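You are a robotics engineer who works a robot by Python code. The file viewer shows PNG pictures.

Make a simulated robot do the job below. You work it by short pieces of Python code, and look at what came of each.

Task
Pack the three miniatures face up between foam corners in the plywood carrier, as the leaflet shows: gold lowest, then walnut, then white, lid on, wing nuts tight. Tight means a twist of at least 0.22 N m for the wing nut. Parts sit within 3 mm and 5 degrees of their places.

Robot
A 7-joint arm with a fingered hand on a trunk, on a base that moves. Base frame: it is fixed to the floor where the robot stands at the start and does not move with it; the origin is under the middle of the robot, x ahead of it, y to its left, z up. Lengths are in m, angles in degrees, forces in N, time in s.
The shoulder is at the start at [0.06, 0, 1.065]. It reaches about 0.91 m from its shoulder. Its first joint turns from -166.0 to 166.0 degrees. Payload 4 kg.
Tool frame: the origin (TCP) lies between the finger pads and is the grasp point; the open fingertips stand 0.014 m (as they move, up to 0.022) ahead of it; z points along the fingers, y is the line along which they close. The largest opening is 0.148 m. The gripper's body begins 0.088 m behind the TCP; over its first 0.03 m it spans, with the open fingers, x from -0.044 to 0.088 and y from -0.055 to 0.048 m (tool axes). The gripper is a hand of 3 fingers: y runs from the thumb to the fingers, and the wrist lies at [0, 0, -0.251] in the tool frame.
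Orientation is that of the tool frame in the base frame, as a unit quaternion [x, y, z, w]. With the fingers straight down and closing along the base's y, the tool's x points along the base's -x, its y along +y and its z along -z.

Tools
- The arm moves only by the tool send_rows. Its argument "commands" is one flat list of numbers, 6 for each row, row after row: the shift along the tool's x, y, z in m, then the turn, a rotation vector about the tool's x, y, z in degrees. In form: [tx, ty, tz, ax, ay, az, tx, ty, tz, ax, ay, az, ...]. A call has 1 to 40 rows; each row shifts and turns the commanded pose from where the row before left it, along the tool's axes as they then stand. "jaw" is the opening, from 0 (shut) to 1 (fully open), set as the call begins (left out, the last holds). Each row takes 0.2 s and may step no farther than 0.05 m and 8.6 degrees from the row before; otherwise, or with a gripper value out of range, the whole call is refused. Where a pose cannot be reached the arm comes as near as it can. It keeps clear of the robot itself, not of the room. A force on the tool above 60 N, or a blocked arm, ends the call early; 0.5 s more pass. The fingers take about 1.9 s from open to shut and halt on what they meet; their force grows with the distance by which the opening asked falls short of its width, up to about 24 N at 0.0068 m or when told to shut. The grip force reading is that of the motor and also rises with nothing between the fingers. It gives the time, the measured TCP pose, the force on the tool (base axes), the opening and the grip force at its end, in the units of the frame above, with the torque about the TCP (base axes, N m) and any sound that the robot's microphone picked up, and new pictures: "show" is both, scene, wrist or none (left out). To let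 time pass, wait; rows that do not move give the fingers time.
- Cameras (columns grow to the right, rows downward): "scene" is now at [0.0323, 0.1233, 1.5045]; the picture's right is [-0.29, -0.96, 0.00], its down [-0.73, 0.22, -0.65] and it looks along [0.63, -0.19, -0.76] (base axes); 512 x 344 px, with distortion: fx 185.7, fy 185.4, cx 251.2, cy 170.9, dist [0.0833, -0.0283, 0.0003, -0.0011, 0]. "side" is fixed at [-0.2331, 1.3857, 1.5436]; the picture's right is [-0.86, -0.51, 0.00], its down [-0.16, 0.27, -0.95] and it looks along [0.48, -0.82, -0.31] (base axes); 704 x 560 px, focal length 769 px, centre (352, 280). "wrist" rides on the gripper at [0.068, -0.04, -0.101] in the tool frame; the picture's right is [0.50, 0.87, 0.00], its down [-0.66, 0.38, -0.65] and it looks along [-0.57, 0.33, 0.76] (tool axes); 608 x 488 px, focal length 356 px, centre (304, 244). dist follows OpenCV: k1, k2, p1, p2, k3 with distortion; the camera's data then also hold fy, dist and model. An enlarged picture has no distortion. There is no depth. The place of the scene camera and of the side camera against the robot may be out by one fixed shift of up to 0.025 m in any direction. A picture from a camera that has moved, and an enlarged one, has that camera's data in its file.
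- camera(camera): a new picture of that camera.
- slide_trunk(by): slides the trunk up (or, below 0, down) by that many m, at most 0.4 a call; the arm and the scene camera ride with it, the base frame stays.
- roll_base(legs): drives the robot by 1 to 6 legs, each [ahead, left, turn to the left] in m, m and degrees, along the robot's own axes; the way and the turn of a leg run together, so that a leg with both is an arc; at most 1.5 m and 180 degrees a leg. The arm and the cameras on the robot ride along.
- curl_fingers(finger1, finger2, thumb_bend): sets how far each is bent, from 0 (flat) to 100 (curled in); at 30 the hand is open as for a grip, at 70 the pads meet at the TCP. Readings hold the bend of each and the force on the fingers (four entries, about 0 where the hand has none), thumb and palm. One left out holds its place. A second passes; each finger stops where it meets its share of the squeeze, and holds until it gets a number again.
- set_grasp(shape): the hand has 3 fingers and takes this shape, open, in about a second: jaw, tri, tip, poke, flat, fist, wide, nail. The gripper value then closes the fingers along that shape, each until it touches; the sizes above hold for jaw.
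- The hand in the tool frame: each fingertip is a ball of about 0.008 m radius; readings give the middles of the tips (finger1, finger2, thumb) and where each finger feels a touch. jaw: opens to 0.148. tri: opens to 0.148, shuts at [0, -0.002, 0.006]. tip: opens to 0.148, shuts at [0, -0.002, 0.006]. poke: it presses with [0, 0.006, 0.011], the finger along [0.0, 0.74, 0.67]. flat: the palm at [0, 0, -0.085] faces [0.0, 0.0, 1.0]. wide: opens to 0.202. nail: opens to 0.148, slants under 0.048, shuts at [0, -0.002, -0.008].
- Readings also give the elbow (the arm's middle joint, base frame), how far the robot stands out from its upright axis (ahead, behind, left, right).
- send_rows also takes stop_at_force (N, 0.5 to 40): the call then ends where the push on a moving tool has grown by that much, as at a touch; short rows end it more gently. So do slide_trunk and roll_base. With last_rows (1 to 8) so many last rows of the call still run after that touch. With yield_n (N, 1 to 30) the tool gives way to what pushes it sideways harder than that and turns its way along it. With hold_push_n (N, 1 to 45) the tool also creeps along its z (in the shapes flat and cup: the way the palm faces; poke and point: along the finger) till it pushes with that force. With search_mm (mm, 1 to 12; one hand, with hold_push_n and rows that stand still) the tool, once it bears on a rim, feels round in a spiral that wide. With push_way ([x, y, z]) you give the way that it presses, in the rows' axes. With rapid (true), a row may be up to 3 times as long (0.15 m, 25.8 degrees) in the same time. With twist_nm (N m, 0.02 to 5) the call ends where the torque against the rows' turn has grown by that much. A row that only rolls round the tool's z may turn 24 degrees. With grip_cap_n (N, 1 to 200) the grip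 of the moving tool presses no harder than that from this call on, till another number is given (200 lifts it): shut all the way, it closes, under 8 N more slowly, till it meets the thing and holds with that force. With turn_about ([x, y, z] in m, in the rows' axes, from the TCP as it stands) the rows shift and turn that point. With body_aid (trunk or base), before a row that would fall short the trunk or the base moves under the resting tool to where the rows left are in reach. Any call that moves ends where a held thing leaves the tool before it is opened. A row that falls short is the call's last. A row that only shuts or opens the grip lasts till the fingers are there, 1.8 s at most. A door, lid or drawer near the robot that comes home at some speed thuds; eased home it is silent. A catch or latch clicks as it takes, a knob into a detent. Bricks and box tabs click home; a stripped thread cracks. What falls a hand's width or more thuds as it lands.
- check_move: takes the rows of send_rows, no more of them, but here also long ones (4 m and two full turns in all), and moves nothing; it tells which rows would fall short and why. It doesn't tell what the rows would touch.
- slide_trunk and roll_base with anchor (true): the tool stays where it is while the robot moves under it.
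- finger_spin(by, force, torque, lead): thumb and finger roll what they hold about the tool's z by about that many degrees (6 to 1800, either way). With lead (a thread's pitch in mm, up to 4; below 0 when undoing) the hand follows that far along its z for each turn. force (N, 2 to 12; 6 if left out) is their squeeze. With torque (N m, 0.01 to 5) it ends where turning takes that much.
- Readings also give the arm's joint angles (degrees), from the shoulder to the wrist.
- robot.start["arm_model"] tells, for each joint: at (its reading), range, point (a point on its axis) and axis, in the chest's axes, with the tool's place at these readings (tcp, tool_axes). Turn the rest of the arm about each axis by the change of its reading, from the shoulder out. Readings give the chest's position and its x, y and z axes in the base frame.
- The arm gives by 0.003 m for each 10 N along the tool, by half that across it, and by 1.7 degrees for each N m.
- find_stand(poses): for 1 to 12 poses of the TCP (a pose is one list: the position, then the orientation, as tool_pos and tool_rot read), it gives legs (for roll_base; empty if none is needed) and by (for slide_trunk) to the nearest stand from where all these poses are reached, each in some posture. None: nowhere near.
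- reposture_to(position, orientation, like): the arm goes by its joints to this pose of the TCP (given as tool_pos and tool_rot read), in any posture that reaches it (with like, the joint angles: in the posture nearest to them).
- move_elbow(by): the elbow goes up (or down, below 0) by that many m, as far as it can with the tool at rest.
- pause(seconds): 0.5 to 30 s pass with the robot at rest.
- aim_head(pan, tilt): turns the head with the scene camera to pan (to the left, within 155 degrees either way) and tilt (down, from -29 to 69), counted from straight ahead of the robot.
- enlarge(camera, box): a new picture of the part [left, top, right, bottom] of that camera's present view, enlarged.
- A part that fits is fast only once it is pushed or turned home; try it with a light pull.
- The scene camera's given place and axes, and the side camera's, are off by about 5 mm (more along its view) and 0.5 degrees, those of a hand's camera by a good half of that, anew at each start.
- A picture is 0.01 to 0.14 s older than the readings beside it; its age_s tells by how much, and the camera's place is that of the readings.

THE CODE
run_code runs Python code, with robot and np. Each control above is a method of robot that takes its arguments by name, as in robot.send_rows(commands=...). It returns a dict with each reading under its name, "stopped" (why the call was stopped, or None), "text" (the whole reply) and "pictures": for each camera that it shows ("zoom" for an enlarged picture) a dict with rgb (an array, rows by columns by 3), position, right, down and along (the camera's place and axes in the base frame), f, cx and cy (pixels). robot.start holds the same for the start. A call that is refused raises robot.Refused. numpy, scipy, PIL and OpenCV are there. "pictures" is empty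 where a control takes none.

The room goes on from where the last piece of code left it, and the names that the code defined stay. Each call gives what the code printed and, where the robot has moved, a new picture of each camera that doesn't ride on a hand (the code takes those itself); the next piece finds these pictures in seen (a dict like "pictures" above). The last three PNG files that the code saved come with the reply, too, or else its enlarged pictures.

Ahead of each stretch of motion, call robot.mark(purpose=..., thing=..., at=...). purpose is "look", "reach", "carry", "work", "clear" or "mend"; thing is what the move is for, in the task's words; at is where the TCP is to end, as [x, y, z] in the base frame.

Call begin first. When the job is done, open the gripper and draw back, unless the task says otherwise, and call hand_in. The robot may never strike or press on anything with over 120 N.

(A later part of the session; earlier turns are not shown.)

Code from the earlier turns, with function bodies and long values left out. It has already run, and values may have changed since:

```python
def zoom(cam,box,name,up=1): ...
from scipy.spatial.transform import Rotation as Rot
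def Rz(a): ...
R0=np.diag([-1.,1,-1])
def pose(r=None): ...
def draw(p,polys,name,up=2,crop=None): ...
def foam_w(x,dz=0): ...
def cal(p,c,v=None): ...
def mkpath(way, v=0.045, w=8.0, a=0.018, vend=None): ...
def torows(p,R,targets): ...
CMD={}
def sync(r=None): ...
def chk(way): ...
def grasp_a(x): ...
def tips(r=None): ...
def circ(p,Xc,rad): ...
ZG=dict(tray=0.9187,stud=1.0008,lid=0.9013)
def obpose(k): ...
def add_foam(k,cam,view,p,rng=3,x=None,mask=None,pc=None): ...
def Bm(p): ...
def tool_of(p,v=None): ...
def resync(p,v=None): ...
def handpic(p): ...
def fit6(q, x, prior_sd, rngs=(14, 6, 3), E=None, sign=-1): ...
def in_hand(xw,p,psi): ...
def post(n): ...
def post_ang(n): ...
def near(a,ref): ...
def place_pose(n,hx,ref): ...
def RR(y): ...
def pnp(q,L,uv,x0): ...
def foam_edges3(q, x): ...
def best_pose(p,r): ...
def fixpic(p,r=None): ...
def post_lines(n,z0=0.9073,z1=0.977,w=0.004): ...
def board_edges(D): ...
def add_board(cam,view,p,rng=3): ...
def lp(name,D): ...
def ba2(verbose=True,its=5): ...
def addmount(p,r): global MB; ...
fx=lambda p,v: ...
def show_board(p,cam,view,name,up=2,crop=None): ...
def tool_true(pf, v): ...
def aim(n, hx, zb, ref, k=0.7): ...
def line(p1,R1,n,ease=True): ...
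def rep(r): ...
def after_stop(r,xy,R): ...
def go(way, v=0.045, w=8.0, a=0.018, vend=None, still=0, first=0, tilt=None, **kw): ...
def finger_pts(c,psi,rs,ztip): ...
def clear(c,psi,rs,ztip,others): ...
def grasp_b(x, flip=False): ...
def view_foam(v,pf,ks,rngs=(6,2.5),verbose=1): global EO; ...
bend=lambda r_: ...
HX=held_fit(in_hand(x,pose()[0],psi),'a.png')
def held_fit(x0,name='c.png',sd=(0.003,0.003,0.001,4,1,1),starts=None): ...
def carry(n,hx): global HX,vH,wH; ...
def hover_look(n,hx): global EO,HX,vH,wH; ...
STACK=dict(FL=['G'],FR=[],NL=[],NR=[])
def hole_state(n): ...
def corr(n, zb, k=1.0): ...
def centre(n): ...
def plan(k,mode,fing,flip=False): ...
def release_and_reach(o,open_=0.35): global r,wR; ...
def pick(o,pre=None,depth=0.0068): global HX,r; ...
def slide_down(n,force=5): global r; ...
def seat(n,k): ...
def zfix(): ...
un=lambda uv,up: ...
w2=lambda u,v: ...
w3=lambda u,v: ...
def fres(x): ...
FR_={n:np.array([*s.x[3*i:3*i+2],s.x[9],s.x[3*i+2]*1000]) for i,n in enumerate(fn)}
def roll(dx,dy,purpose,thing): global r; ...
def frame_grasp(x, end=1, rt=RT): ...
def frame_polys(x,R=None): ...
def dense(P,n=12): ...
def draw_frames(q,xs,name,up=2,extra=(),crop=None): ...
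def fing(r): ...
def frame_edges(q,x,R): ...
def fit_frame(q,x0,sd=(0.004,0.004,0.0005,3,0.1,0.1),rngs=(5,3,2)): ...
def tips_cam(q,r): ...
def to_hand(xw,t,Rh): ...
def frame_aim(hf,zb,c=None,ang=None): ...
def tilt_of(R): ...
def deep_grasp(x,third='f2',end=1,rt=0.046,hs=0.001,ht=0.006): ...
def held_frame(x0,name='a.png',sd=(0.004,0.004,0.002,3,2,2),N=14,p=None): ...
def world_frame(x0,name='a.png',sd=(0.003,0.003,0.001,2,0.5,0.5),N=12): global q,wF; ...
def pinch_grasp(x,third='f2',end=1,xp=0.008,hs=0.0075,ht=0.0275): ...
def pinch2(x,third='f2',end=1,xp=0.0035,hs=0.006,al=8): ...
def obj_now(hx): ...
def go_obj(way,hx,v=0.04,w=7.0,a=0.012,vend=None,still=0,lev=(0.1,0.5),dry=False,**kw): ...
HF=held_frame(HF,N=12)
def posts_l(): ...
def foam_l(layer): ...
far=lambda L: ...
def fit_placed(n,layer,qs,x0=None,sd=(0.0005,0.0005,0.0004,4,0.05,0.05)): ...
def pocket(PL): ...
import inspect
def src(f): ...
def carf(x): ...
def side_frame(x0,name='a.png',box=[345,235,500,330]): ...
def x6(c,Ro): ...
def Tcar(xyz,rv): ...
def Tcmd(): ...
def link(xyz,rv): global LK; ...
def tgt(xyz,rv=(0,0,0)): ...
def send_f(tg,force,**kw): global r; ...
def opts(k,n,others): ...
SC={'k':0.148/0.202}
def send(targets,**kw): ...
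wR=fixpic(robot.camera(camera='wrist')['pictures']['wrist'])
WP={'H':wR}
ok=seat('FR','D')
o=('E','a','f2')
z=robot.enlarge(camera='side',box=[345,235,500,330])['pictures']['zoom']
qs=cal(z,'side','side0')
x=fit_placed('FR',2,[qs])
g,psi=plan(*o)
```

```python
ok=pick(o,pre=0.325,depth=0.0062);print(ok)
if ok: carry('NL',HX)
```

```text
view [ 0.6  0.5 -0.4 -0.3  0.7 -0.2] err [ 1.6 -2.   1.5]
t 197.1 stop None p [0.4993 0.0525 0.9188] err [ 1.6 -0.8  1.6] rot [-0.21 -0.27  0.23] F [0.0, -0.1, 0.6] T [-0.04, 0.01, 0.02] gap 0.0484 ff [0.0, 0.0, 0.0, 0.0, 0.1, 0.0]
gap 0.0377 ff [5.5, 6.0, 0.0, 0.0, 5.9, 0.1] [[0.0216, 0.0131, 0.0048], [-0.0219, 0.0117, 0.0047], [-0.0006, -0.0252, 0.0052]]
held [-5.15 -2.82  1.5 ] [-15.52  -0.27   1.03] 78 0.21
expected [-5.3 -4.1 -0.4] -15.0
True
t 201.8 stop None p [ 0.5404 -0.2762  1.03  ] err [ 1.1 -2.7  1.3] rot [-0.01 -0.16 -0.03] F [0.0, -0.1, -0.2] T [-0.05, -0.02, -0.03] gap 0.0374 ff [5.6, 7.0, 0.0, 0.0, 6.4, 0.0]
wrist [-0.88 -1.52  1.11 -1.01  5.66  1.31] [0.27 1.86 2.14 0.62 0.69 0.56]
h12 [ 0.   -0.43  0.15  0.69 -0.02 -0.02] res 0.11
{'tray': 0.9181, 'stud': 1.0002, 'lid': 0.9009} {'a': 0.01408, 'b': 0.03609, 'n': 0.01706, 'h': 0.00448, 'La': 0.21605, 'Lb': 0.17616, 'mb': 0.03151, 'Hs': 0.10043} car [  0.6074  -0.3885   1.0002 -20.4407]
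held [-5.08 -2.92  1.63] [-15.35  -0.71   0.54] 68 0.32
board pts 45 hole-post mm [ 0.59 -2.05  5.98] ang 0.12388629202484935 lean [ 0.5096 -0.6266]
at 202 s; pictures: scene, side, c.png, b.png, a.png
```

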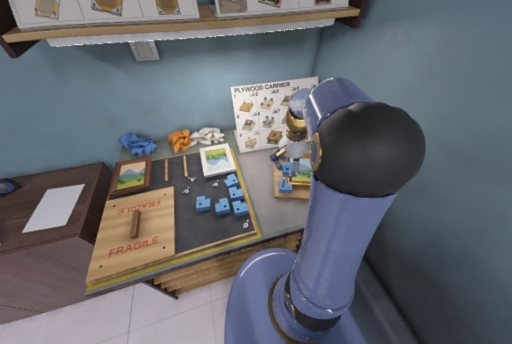

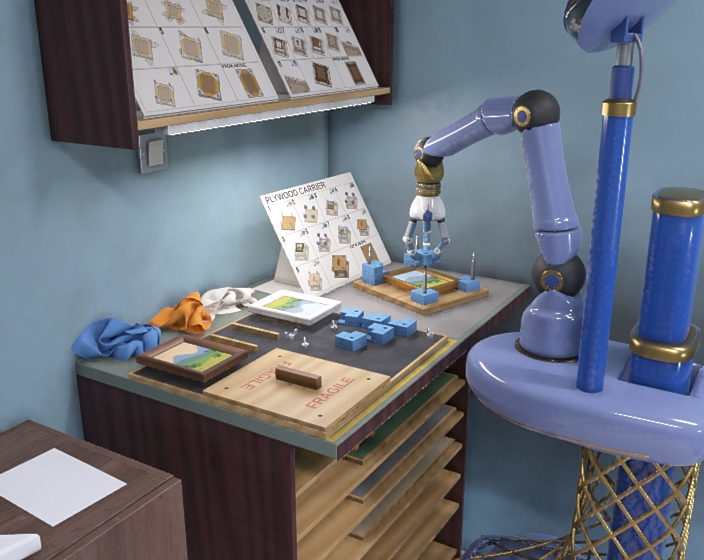

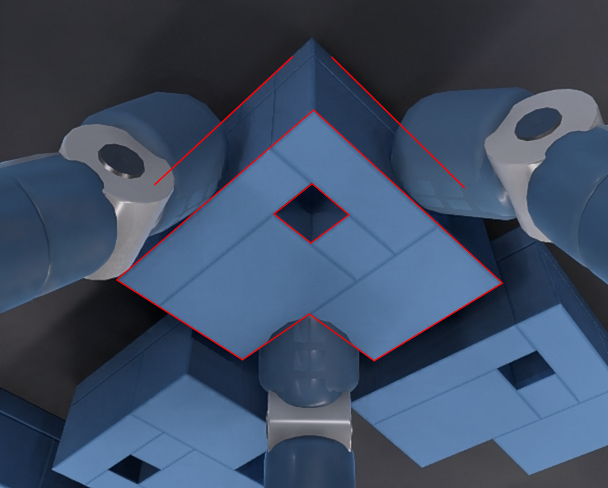

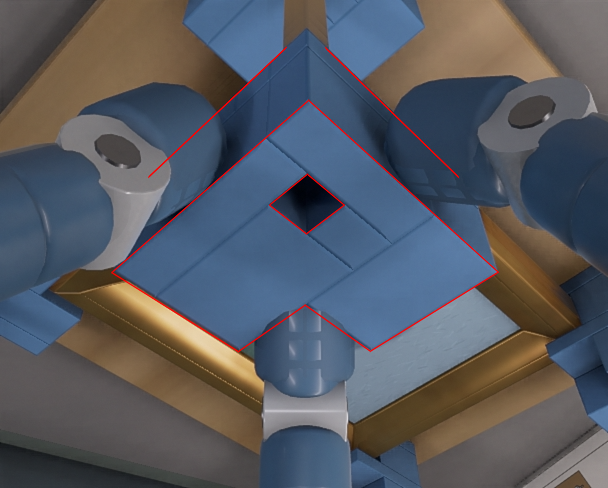

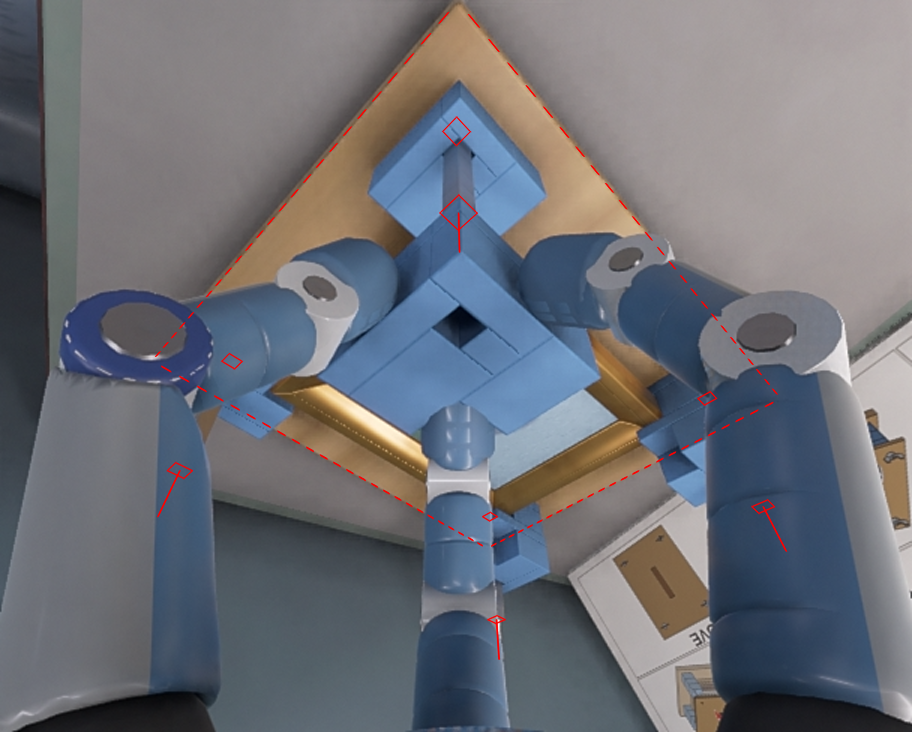

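```python
ok=seat('NL','E');print(ok,STACK)
if ok:
    o=('F','a','f2');release_and_reach(o,0.35);WP['F']=wR
    z=robot.enlarge(camera='side',box=[345,235,500,330])['pictures']['zoom'];qs=cal(z,'side','side0');x=fit_placed('NL',2,[qs]);draw(qs,[foam_w(x)],'b.png',1.2)
```

```text
t 206.1 stop stopped in row 18: the force on the tool changed by as much as was asked; the commanded pose now lies on the row's line, as far along as the tool got p [ 0.5405 -0.2731  0.9502] err [ 1.9 -1.8  0. ] rot [ 0.23 -0.15 -0.06] F [-0.3, -0.1, 1.1] T [-0.02, 0.01, 0.02] gap 0.0373 ff [5.7, 8.8, 0.0, 0.0, 8.4, 0.0]
held [-4.57 -3.07  1.7 ] [-14.93  -0.64   0.97] 58 0.31
top above its place mm 1.6 xy [ 0.9 -0.1] ang 0.4 lean [-0.0083 -0.759 ]
False {'FL': ['G', 'H'], 'FR': ['A', 'D'], 'NL': ['B'], 'NR': ['C']}
at 206 s; pictures: scene, side, c.png
```

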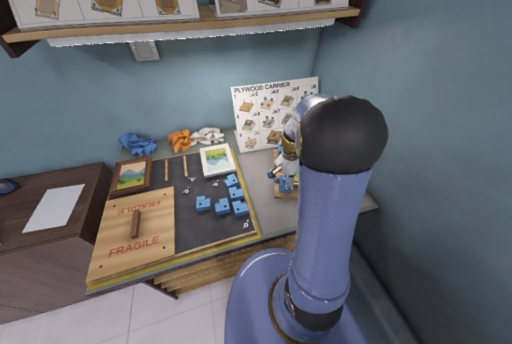

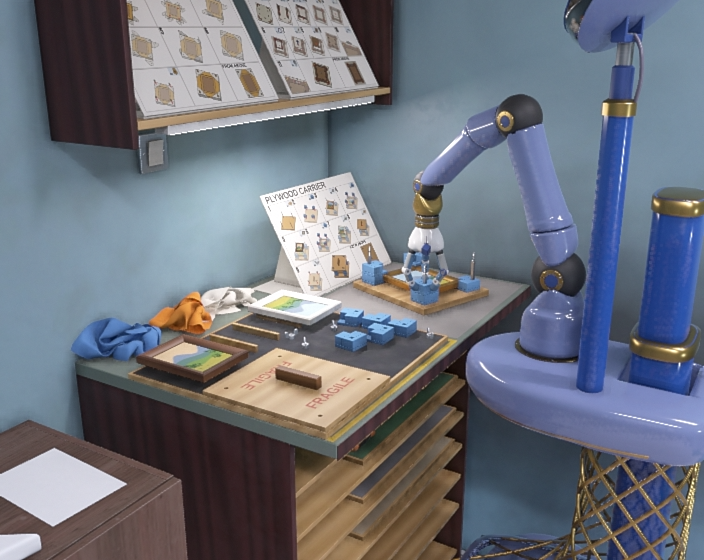

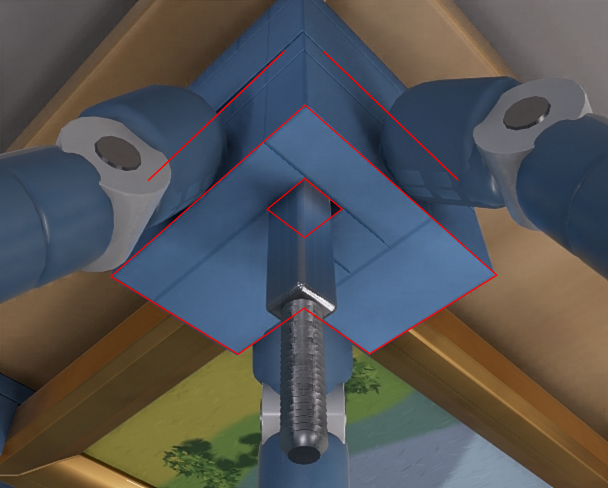

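```python
STACK['NL'].append('E')
s_=inspect.getsource(slide_down).replace("<0.0015 and","<0.0015+0.0008*len(STACK[n]) and").replace("-0.002\n","-0.002+0.0005*len(STACK[n])\n");exec(s_)
o=('F','a','f2');release_and_reach(o,0.35);WP['F']=wR
z=robot.enlarge(camera='side',box=[345,235,500,330])['pictures']['zoom'];qs=cal(z,'side','side0');x=fit_placed('NL',2,[qs]);draw(qs,[foam_w(x)],'b.png',1.2)
```

```text
t 210.7 stop None p [0.5628 0.0525 0.9554] err [ 1.9 -0.9  0.4] rot [-0.16 -0.01  0.25] F [0.6, -0.2, 0.1] T [0.0, -0.03, 0.02] gap 0.0495 ff [0.0, 0.1, 0.0, 0.1, 0.1, 0.0]
NL off mm [0.91 0.17 1.43] ang 1.2 48
at 211 s; pictures: scene, side, a.png, b.png
```

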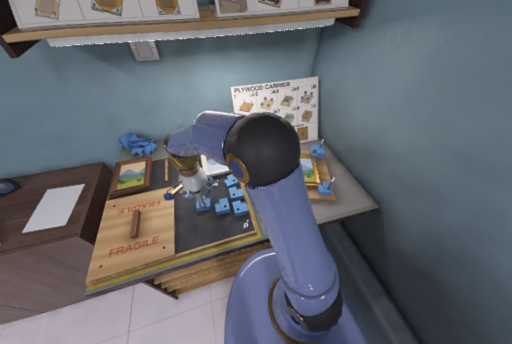

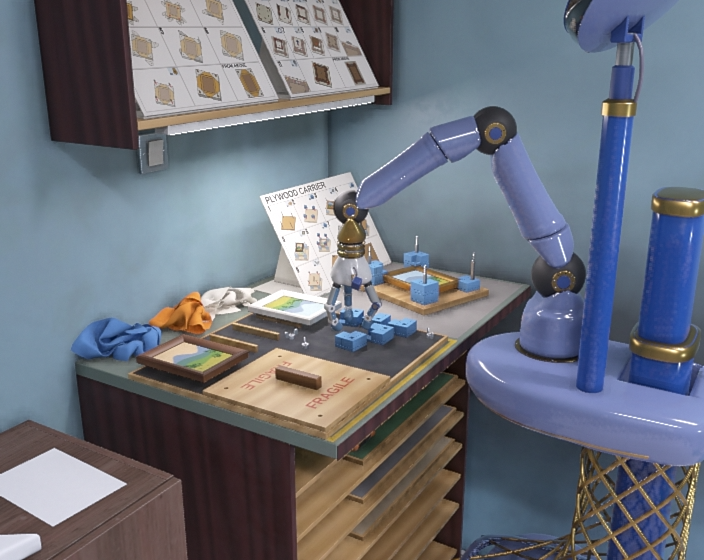

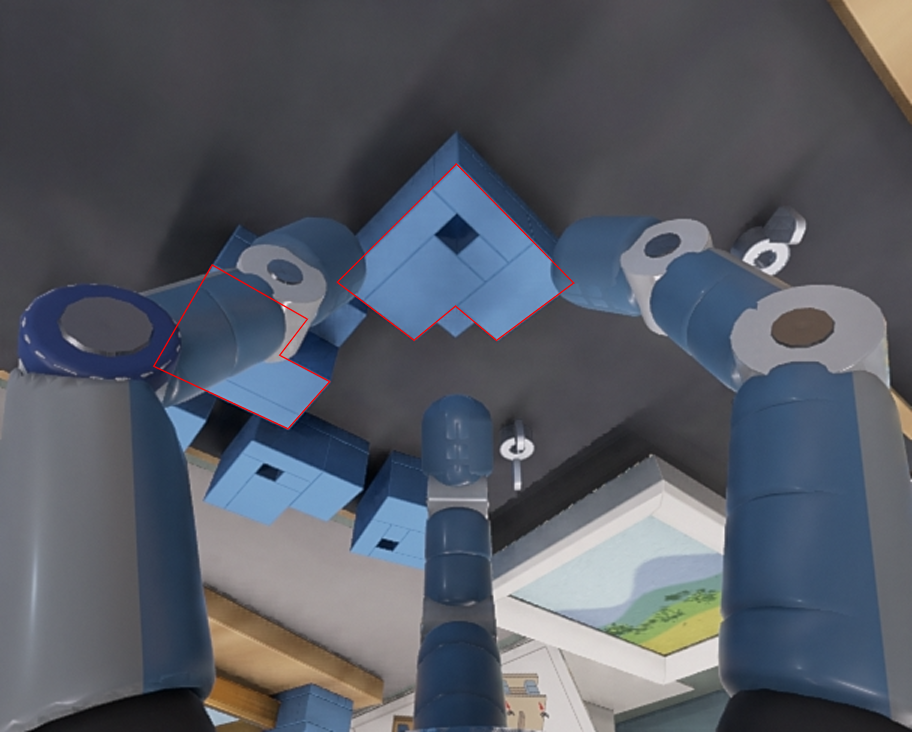

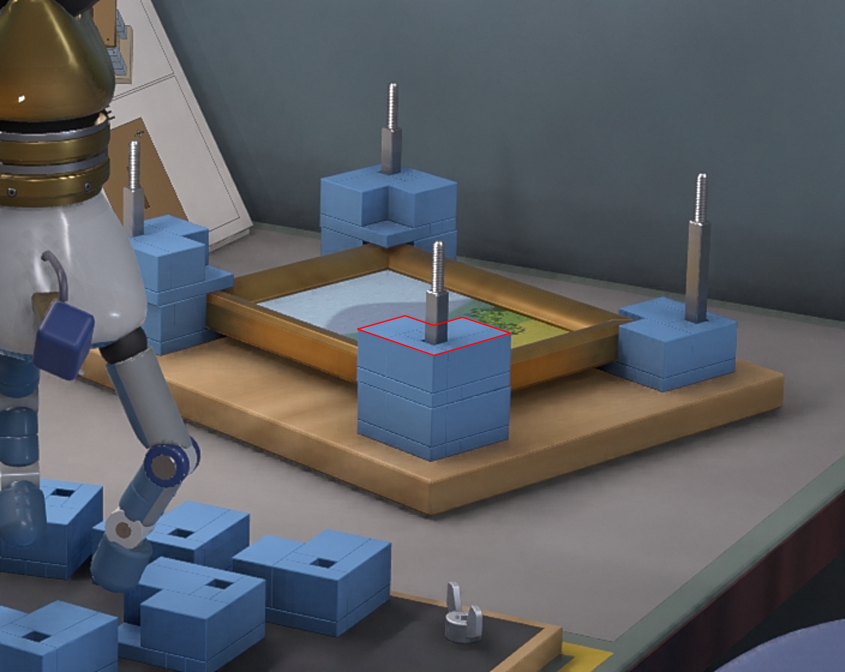

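```python
ok=pick(o,pre=0.35);print(ok)
if ok: carry('NR',HX)
```

```text
view [-0.3 -0.   0.   0.1  0.   0.2] err [ 1.6 -1.1  0.6]
t 211.7 stop None p [0.562  0.0551 0.9163] err [ 2.4  0.8 -0.7] rot [-0.16 -0.01  0.25] F [0.9, -0.1, -0.3] T [0.0, -0.04, -0.01] gap 0.0495 ff [0.0, 0.0, 0.1, 0.0, 0.1, 0.1]
gap 0.0356 ff [5.3, 5.0, 0.0, 0.0, 4.7, 0.1] [[0.022, 0.0119, 0.0051], [-0.0212, 0.0125, 0.0052], [-0.0007, -0.0246, 0.0056]]
held [-5.2  -2.2   1.84] [-16.46  -0.34   1.24] 80 0.24
expected [-4.8 -4.9  1.4] -15.0
True
t 217.1 stop None p [ 0.4826 -0.4328  1.0264] err [ 1.8 -1.4 -2. ] rot [-0.01 -0.23 -0.03] F [0.5, 1.1, -0.2] T [0.0, 0.03, -0.01] gap 0.0353 ff [1.6, 3.8, 0.0, 0.0, 2.0, 0.0]
wrist [-0.93 -1.53  1.18 -1.11  5.74  1.42] [0.27 1.86 2.14 0.61 0.67 0.55]
h14 [ 0.14  0.49 -0.16 -0.76  0.21  0.03] res 0.15
{'tray': 0.918, 'stud': 1.0001, 'lid': 0.9009} {'a': 0.01408, 'b': 0.03609, 'n': 0.01706, 'h': 0.00448, 'La': 0.21607, 'Lb': 0.17618, 'mb': 0.03151, 'Hs': 0.10046} car [  0.6074  -0.3885   1.0001 -20.4443]
held [-4.47 -1.69  1.6 ] [-17.64  -0.71   1.19] 72 0.35
board pts 42 hole-post mm [ 2.55 -0.71  3.75] ang -1.2578766988365366 lean [1.0579 0.5445]
at 217 s; pictures: scene, side, c.png, b.png, a.png
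```

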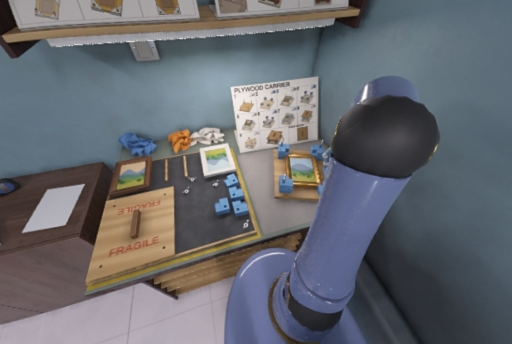

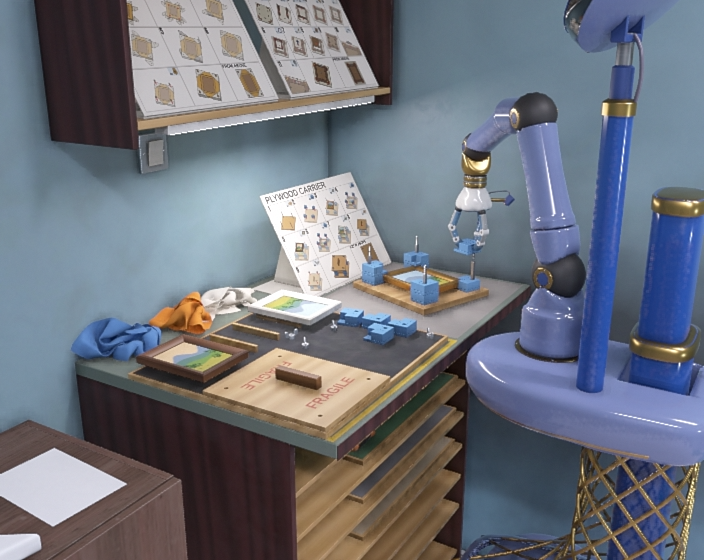

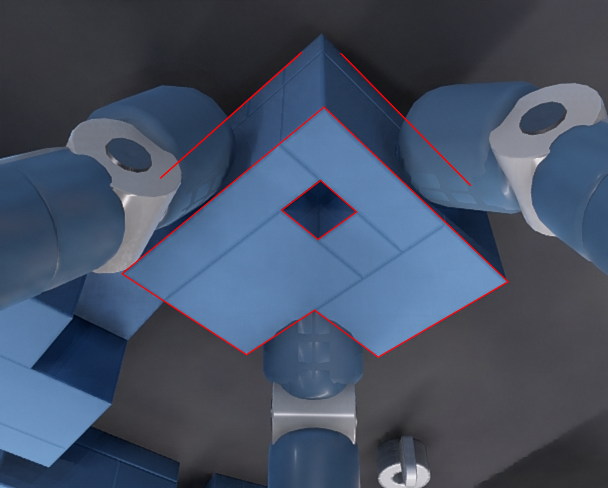

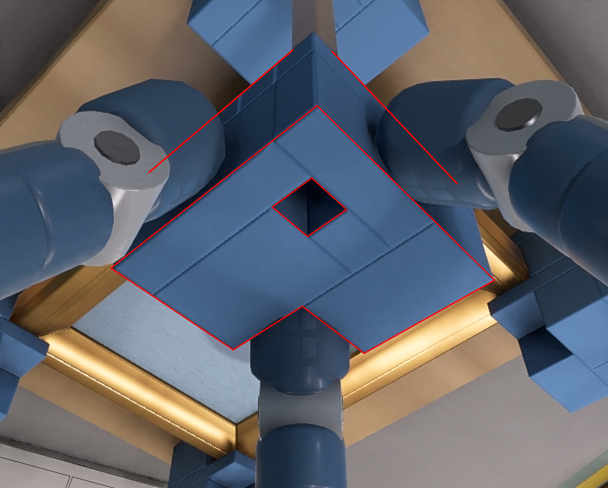

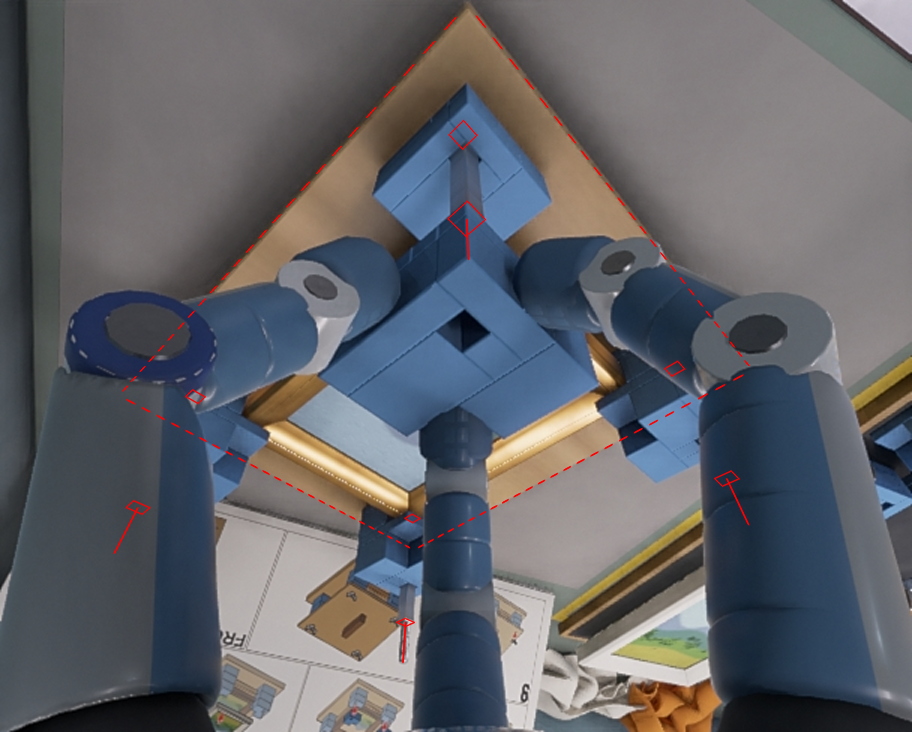

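```python
ok=slide_down('NR');print(ok)
if ok: STACK['NR'].append('F')
zoom('side',[345,235,500,330],'a.png',1)
```

```text
t 221.2 stop None p [ 0.4808 -0.4324  0.948 ] err [ 3.  -1.6 -0.2] rot [ 0.1  -0.09  0.1 ] F [-0.6, 1.0, 3.8] T [0.03, -0.08, 0.02] gap 0.0361 ff [1.2, 4.5, 0.1, 0.1, 1.6, 0.1]
held [-4.73 -0.71  4.79] [-18.17  -1.47   1.61] 58 0.3
top above its place mm 2.6 xy [0.5 0.4] ang -0.4 lean [0.7447 0.8388]
False
at 221 s; pictures: scene, side, c.png, a.png
```

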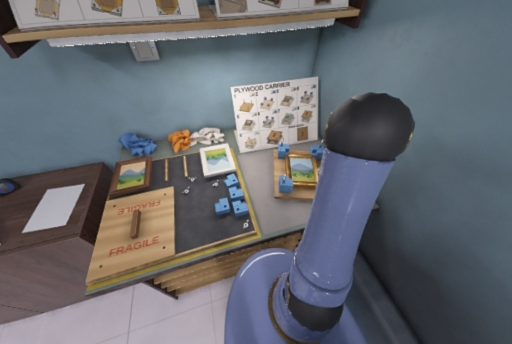

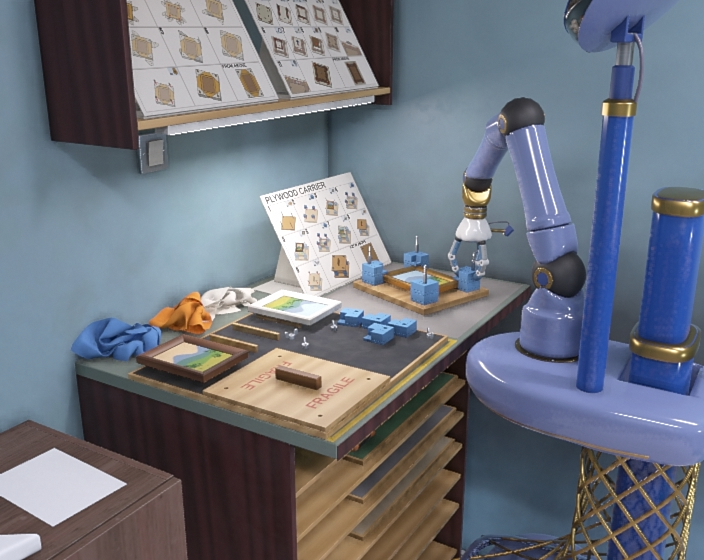

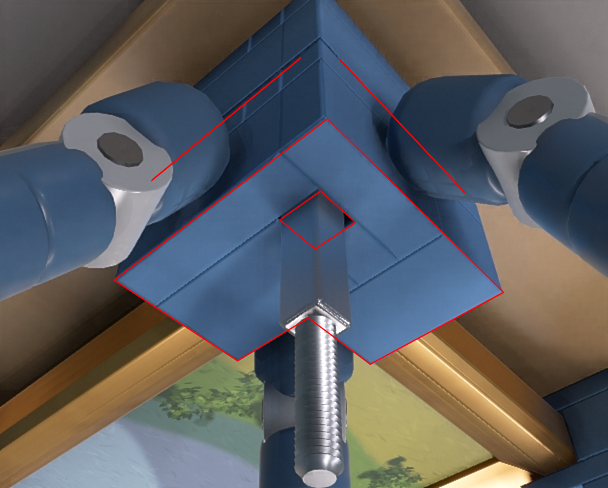

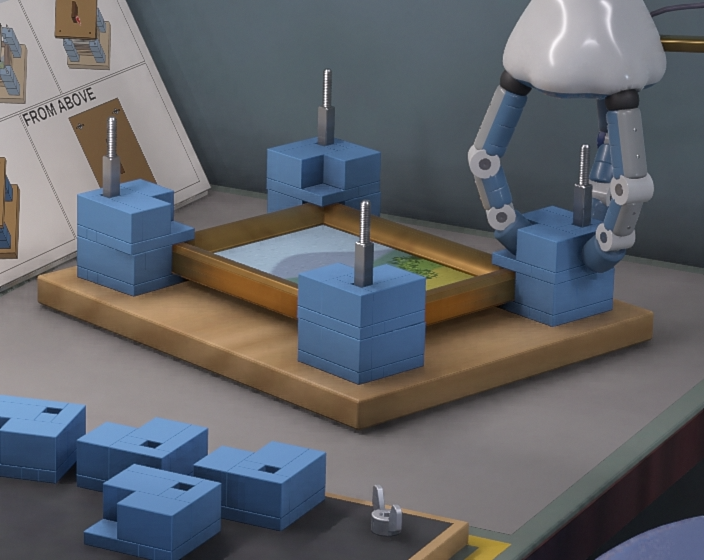

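```python
STACK['NR'].append('F')
zs=zoom('side',[60,285,280,440],'a.png',1.5);zc=zoom('scene',[90,115,200,215],'b.png',1.5)
xw=np.r_[FR_['wal'],0,0][:6];print(xw)
pw,Rw_=pinch2(xw,'f2',1,0.003,0.0055,19);print(pw)
pp,Rp=frame_aim(HF,0.96);print(pp)
def q4(R): return list(Rot.from_matrix(R).as_quat())
print(robot.find_stand(poses=[list(pw)+q4(Rw_),list(pw+[0,0,0.12])+q4(Rw_),list(pp+[0,0,-0.03])+q4(Rp),list(pp+[0,0,0.06])+q4(Rp)])['text'])
qs=cal(zs,'side','side0');o_=fit6(qs,xw,(0.003,0.003,0.0005,2,0.3,0.3),(6,3,2),frame_edges(qs,xw,RR(xw)),sign=0);print(o_[:3]);draw_frames(qs,[o_[0][:4]],'c.png',1.5)
```

```text
[ 0.7867  0.3125  0.91   -0.2392  0.      0.    ]
[0.8303 0.3123 0.9327]
[ 0.6484 -0.4045  0.9838]
legs: None
by: None
(array([0.7863, 0.3135, 0.9097, 0.071 , 0.3079, 0.1479]), np.int64(125), np.float64(0.24291151176172834))
at 221 s; pictures: scene, side, a.png, b.png, c.png
```

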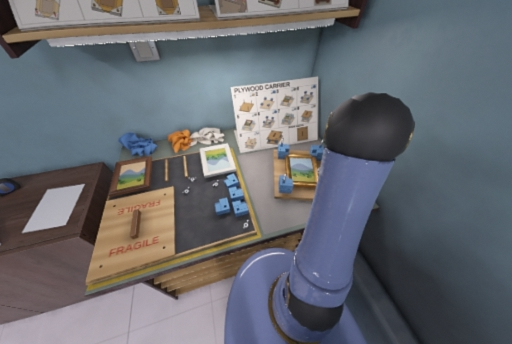

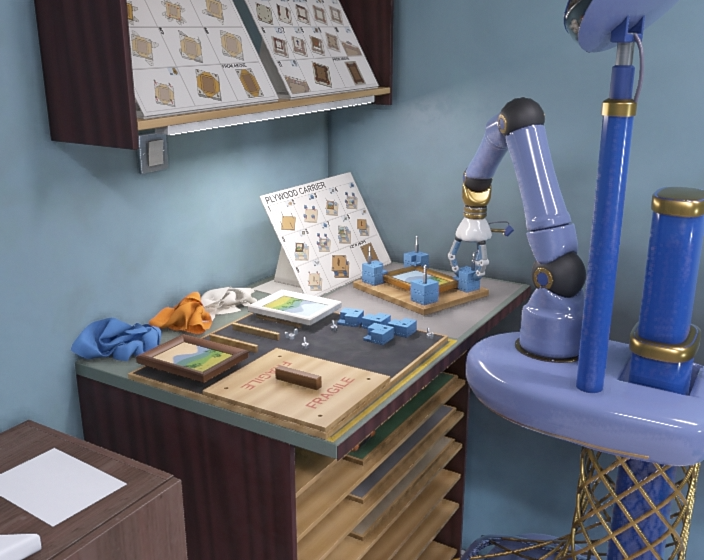

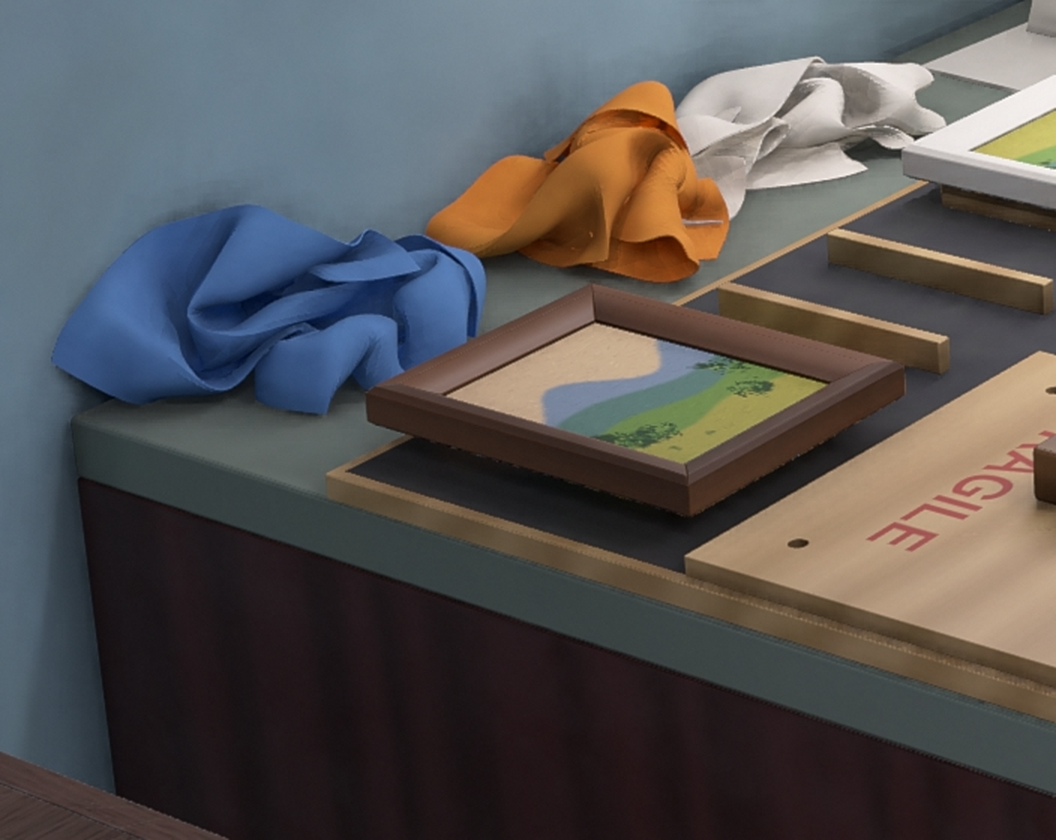

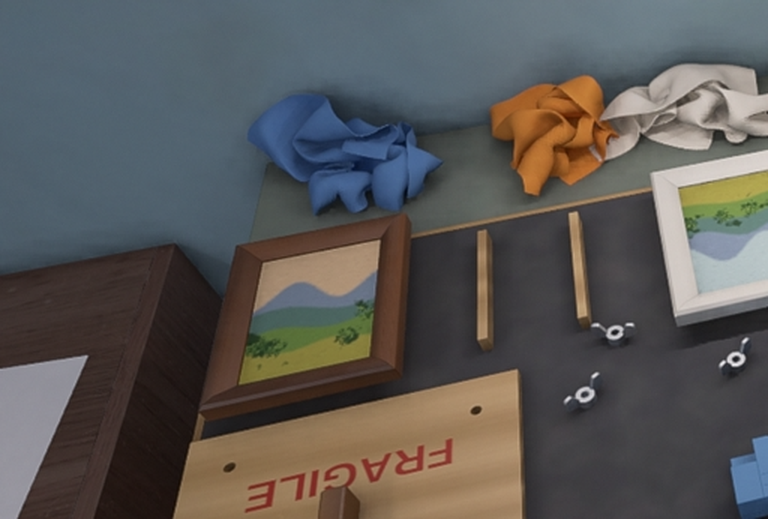

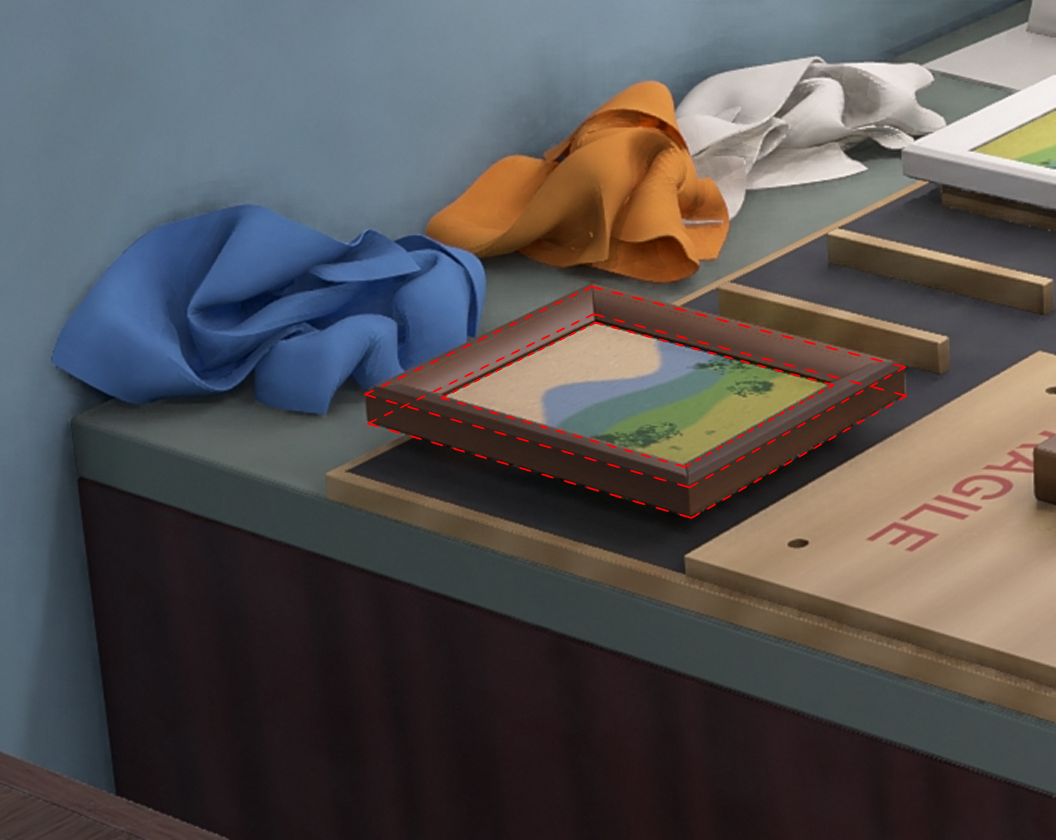

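```python
def reach(p,R,dy,dx=0):
    t=robot.check_move(commands=torows(CMD['p'],CMD['R'],[(np.array(p)-[dx,dy,0],R)]))['text'];return 'ok' if t.startswith('every row') else t[:90]
for dy in (0.14,0.17,0.20,0.23,0.26,0.29):
    print(dy,[reach(pw+[0,0,h],Rw_,dy) for h in (0,0.07)],[reach(pp+[0,0,h],Rp,dy) for h in (-0.03,0.01,0.06)])
```

```text
0.14 ['would fall short: row 1 (row 1: the arm is stretched; short by 0.008 m and 0.0 degrees; th', 'would fall short: row 1 (row 1: the arm is stretched; short by 0.027 m and 1.0 degrees; no'] ['ok', 'ok', 'ok']
0.17 ['ok', 'would fall short: row 1 (row 1: the arm is stretched; short by 0.009 m and 0.0 degrees; th'] ['ok', 'ok', 'ok']
0.2 ['ok', 'ok'] ['ok', 'ok', 'ok']
0.23 ['ok', 'ok'] ['ok', 'ok', 'ok']
0.26 ['ok', 'ok'] ['ok', 'ok', 'ok']
0.29 ['ok', 'ok'] ['ok', 'would fall short: row 1 (row 1: the arm is stretched; short by 0.005 m and 1.0 degrees; th', 'would fall short: row 1 (row 1: the arm is stretched; short by 0.023 m and 4.0 degrees; no']
at 221 s; pictures: scene, side
```

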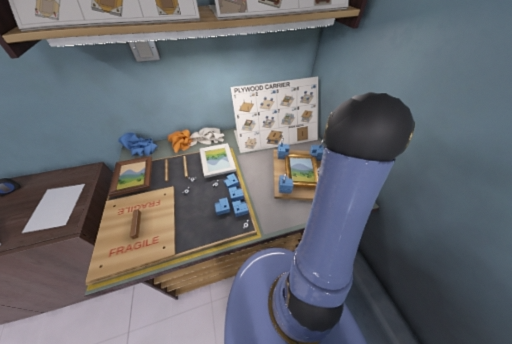

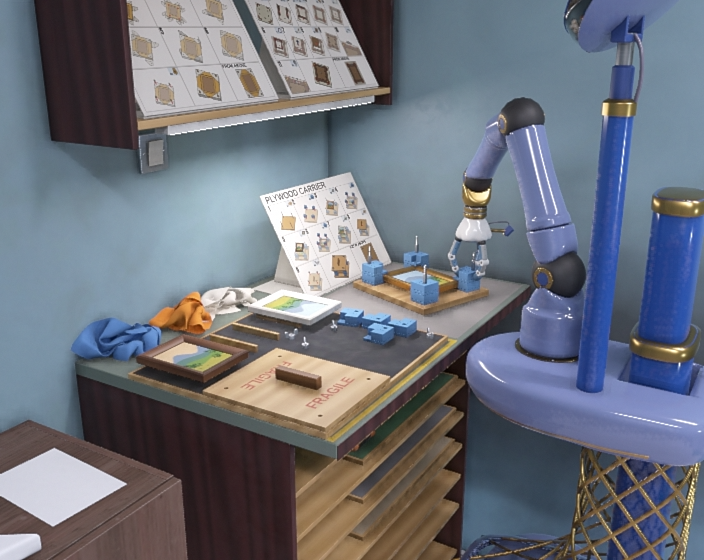

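```python
p0=CMD['p'].copy();y0=CMD['y']
robot.mark(purpose='clear',thing='foam corner',at=[float(p0[0]),float(p0[1]),1.05])
r=send([(p0,CMD['R'])],jaw=0.35)
r=go([(p0[0],p0[1],1.05,y0,0.028),(p0[0]+0.04,p0[1]+0.06,1.055,y0)])
roll(0,0.23,'reach','walnut miniature')
xw=np.array([0.7865,0.313,0.9097,0,0,0]);pw,Rw_=pinch2(xw,'f2',1,0.003,0.0055,19);psi=xw[3]-30;tl=Rz(-psi)@Rw_@R0
robot.mark(purpose='reach',thing='walnut miniature',at=[float(v) for v in pw])
way=[(pw[0]-0.03,pw[1]-0.03,1.03,psi,0.05),(pw[0],pw[1],0.995,psi,0.015),(pw[0],pw[1],pw[2]+0.04,psi)]
r=go(way,tilt=tl,jaw=0.885/SC['k'],still=1);fing(r)
xw2=world_frame(xw)
z=robot.enlarge(camera='side',box=[345,235,500,330])['pictures']['zoom'];qs=cal(z,'side','side0');PL={n:fit_placed(n,2,[qs]) for n in ('FL','NL','NR','FR')};pocket(PL);draw(qs,[foam_w(x) for x in PL.values()],'b.png',1.2)
```

```text
t 225.1 stop None p [ 0.519  -0.3729  1.0527] err [ 1.2 -2.1 -2.3] rot [ 0.11 -0.12 -0.02] F [-0.5, -0.1, 0.2] T [-0.02, -0.01, 0.04] gap 0.053 ff [0.0, 0.0, 0.0, 0.1, 0.1, 0.1]
base [0.1162, 0.074, -0.2] [0.1165, 0.0729, 1.0645] dh -0.08594359106100462 None
t 227.1 stop None p [ 0.5186 -0.1415  1.0536] err [ 1.2 -2.1 -1.4] rot [ 0.11 -0.23 -0.04] F [0.3, -0.5, -0.1] T [0.03, 0.01, 0.01] gap 0.053 ff [0.0, 0.0, 0.1, 0.1, 0.0, 0.1]
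t 230.8 stop None p [0.8305 0.3122 0.972 ] err [ 0.4 -0.8 -0.4] rot [ 0.26 -0.02  0.08] F [0.3, -0.2, -0.4] T [-0.03, 0.0, 0.0] gap 0.1785 ff [0.1, 0.0, 0.0, 0.0, 0.1, 0.1]
bend [17.0, 17.0, 13.0] r [0.097, 0.0973, 0.0971] [[0.0838, 0.0488, -0.0031], [-0.0841, 0.049, -0.0043], [0.0004, -0.0971, -0.0041]] ff [0.1, 0.0, 0.0, 0.0, 0.1, 0.1] None
frame [0.7857 0.3127 0.9102] [-0.05 -0.17 -0.42] 92 / 124 0.32
FL off mm [0.77 0.15 1.19] ang 1.0 60
NL off mm [0.6  0.22 1.32] ang 1.6 47
NR off mm [0.04 0.13 0.04] ang -12.1 9
FR off mm [-0.09 -0.14  1.27] ang -12.3 13
FL [[73.0, 70.9], [92.0, 71.2], [92.3, 52.2]]
NL [[-89.5, 53.0], [-90.1, 72.0], [-71.1, 72.5]]
NR [[-69.3, -78.9], [-87.9, -74.9], [-83.9, -56.3]]
FR [[99.1, -49.5], [95.0, -68.0], [76.5, -64.0]]
at 231 s; pictures: scene, side, a.png, b.png
```

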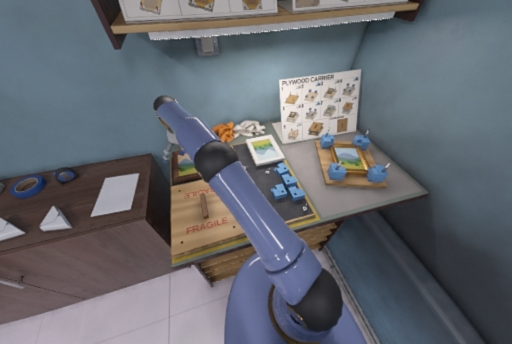

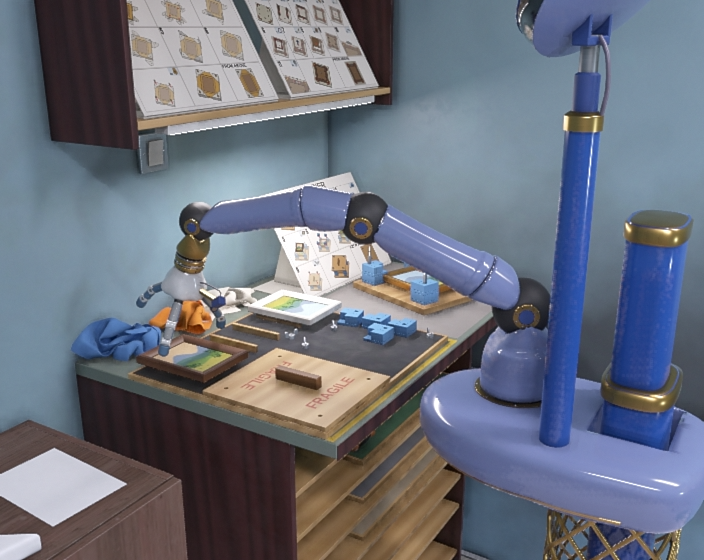

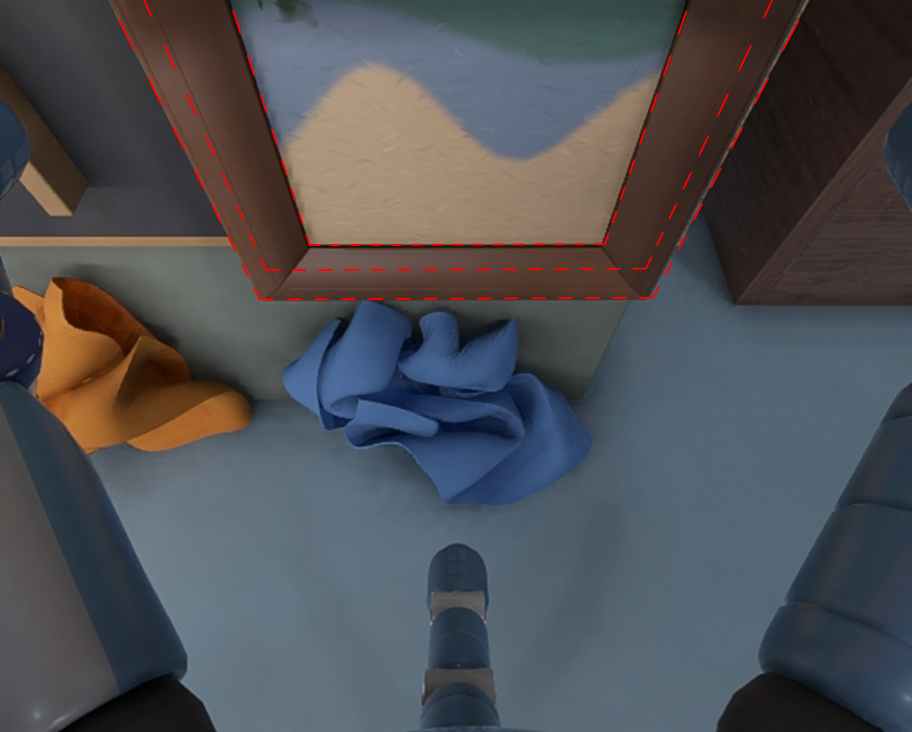

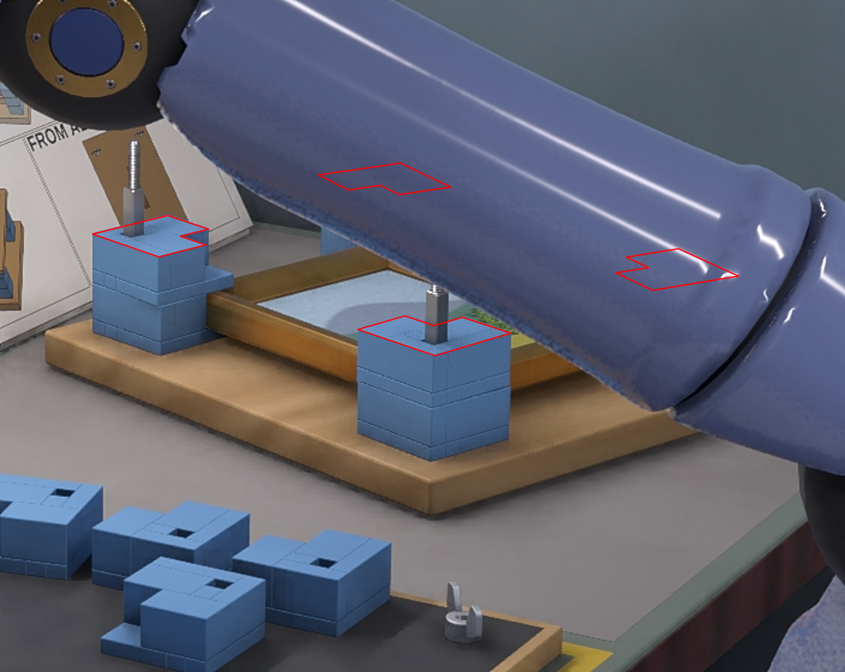

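```python
zc=zoom('scene',[305,115,400,200],'c.png',1.5)
xw=np.array([0.786,0.3128,0.9098,0,0,0]);pw,Rw_=pinch2(xw,'f2',1,0.003,0.0055,19)
r=send(line(pw+[-0.0003,0.0006,0],Rw_,5)+[(pw+[-0.0003,0.0006,0],Rw_)]);rep(r)
p,R=pose();tips=p+np.array(r['fingertips'])@R.T;print('tips rel frame',np.round((tips-xw[:3])*1000,1))
xw2=world_frame(xw);zoom('side',[110,270,270,400],'b.png',1.3)
```

```text
t 232.0 stop None p [0.8311 0.3126 0.933 ] err [ 1.8 -0.8  0.5] rot [ 0.32 -0.16  0.21] F [-0.6, 0.0, -0.1] T [0.0, -0.03, 0.0] gap 0.1785 ff [0.1, 0.1, 0.0, 0.0, 0.0, 0.0]
tips rel frame [[ -1.7  83.9  10.8]
 [135.6   0.3  59.2]
 [ -2.1 -84.2  10.6]]
frame [0.7902 0.3123 0.9088] [-0.15  0.02 -0.48] 113 / 134 0.27
at 232 s; pictures: scene, side, c.png, a.png, b.png
```

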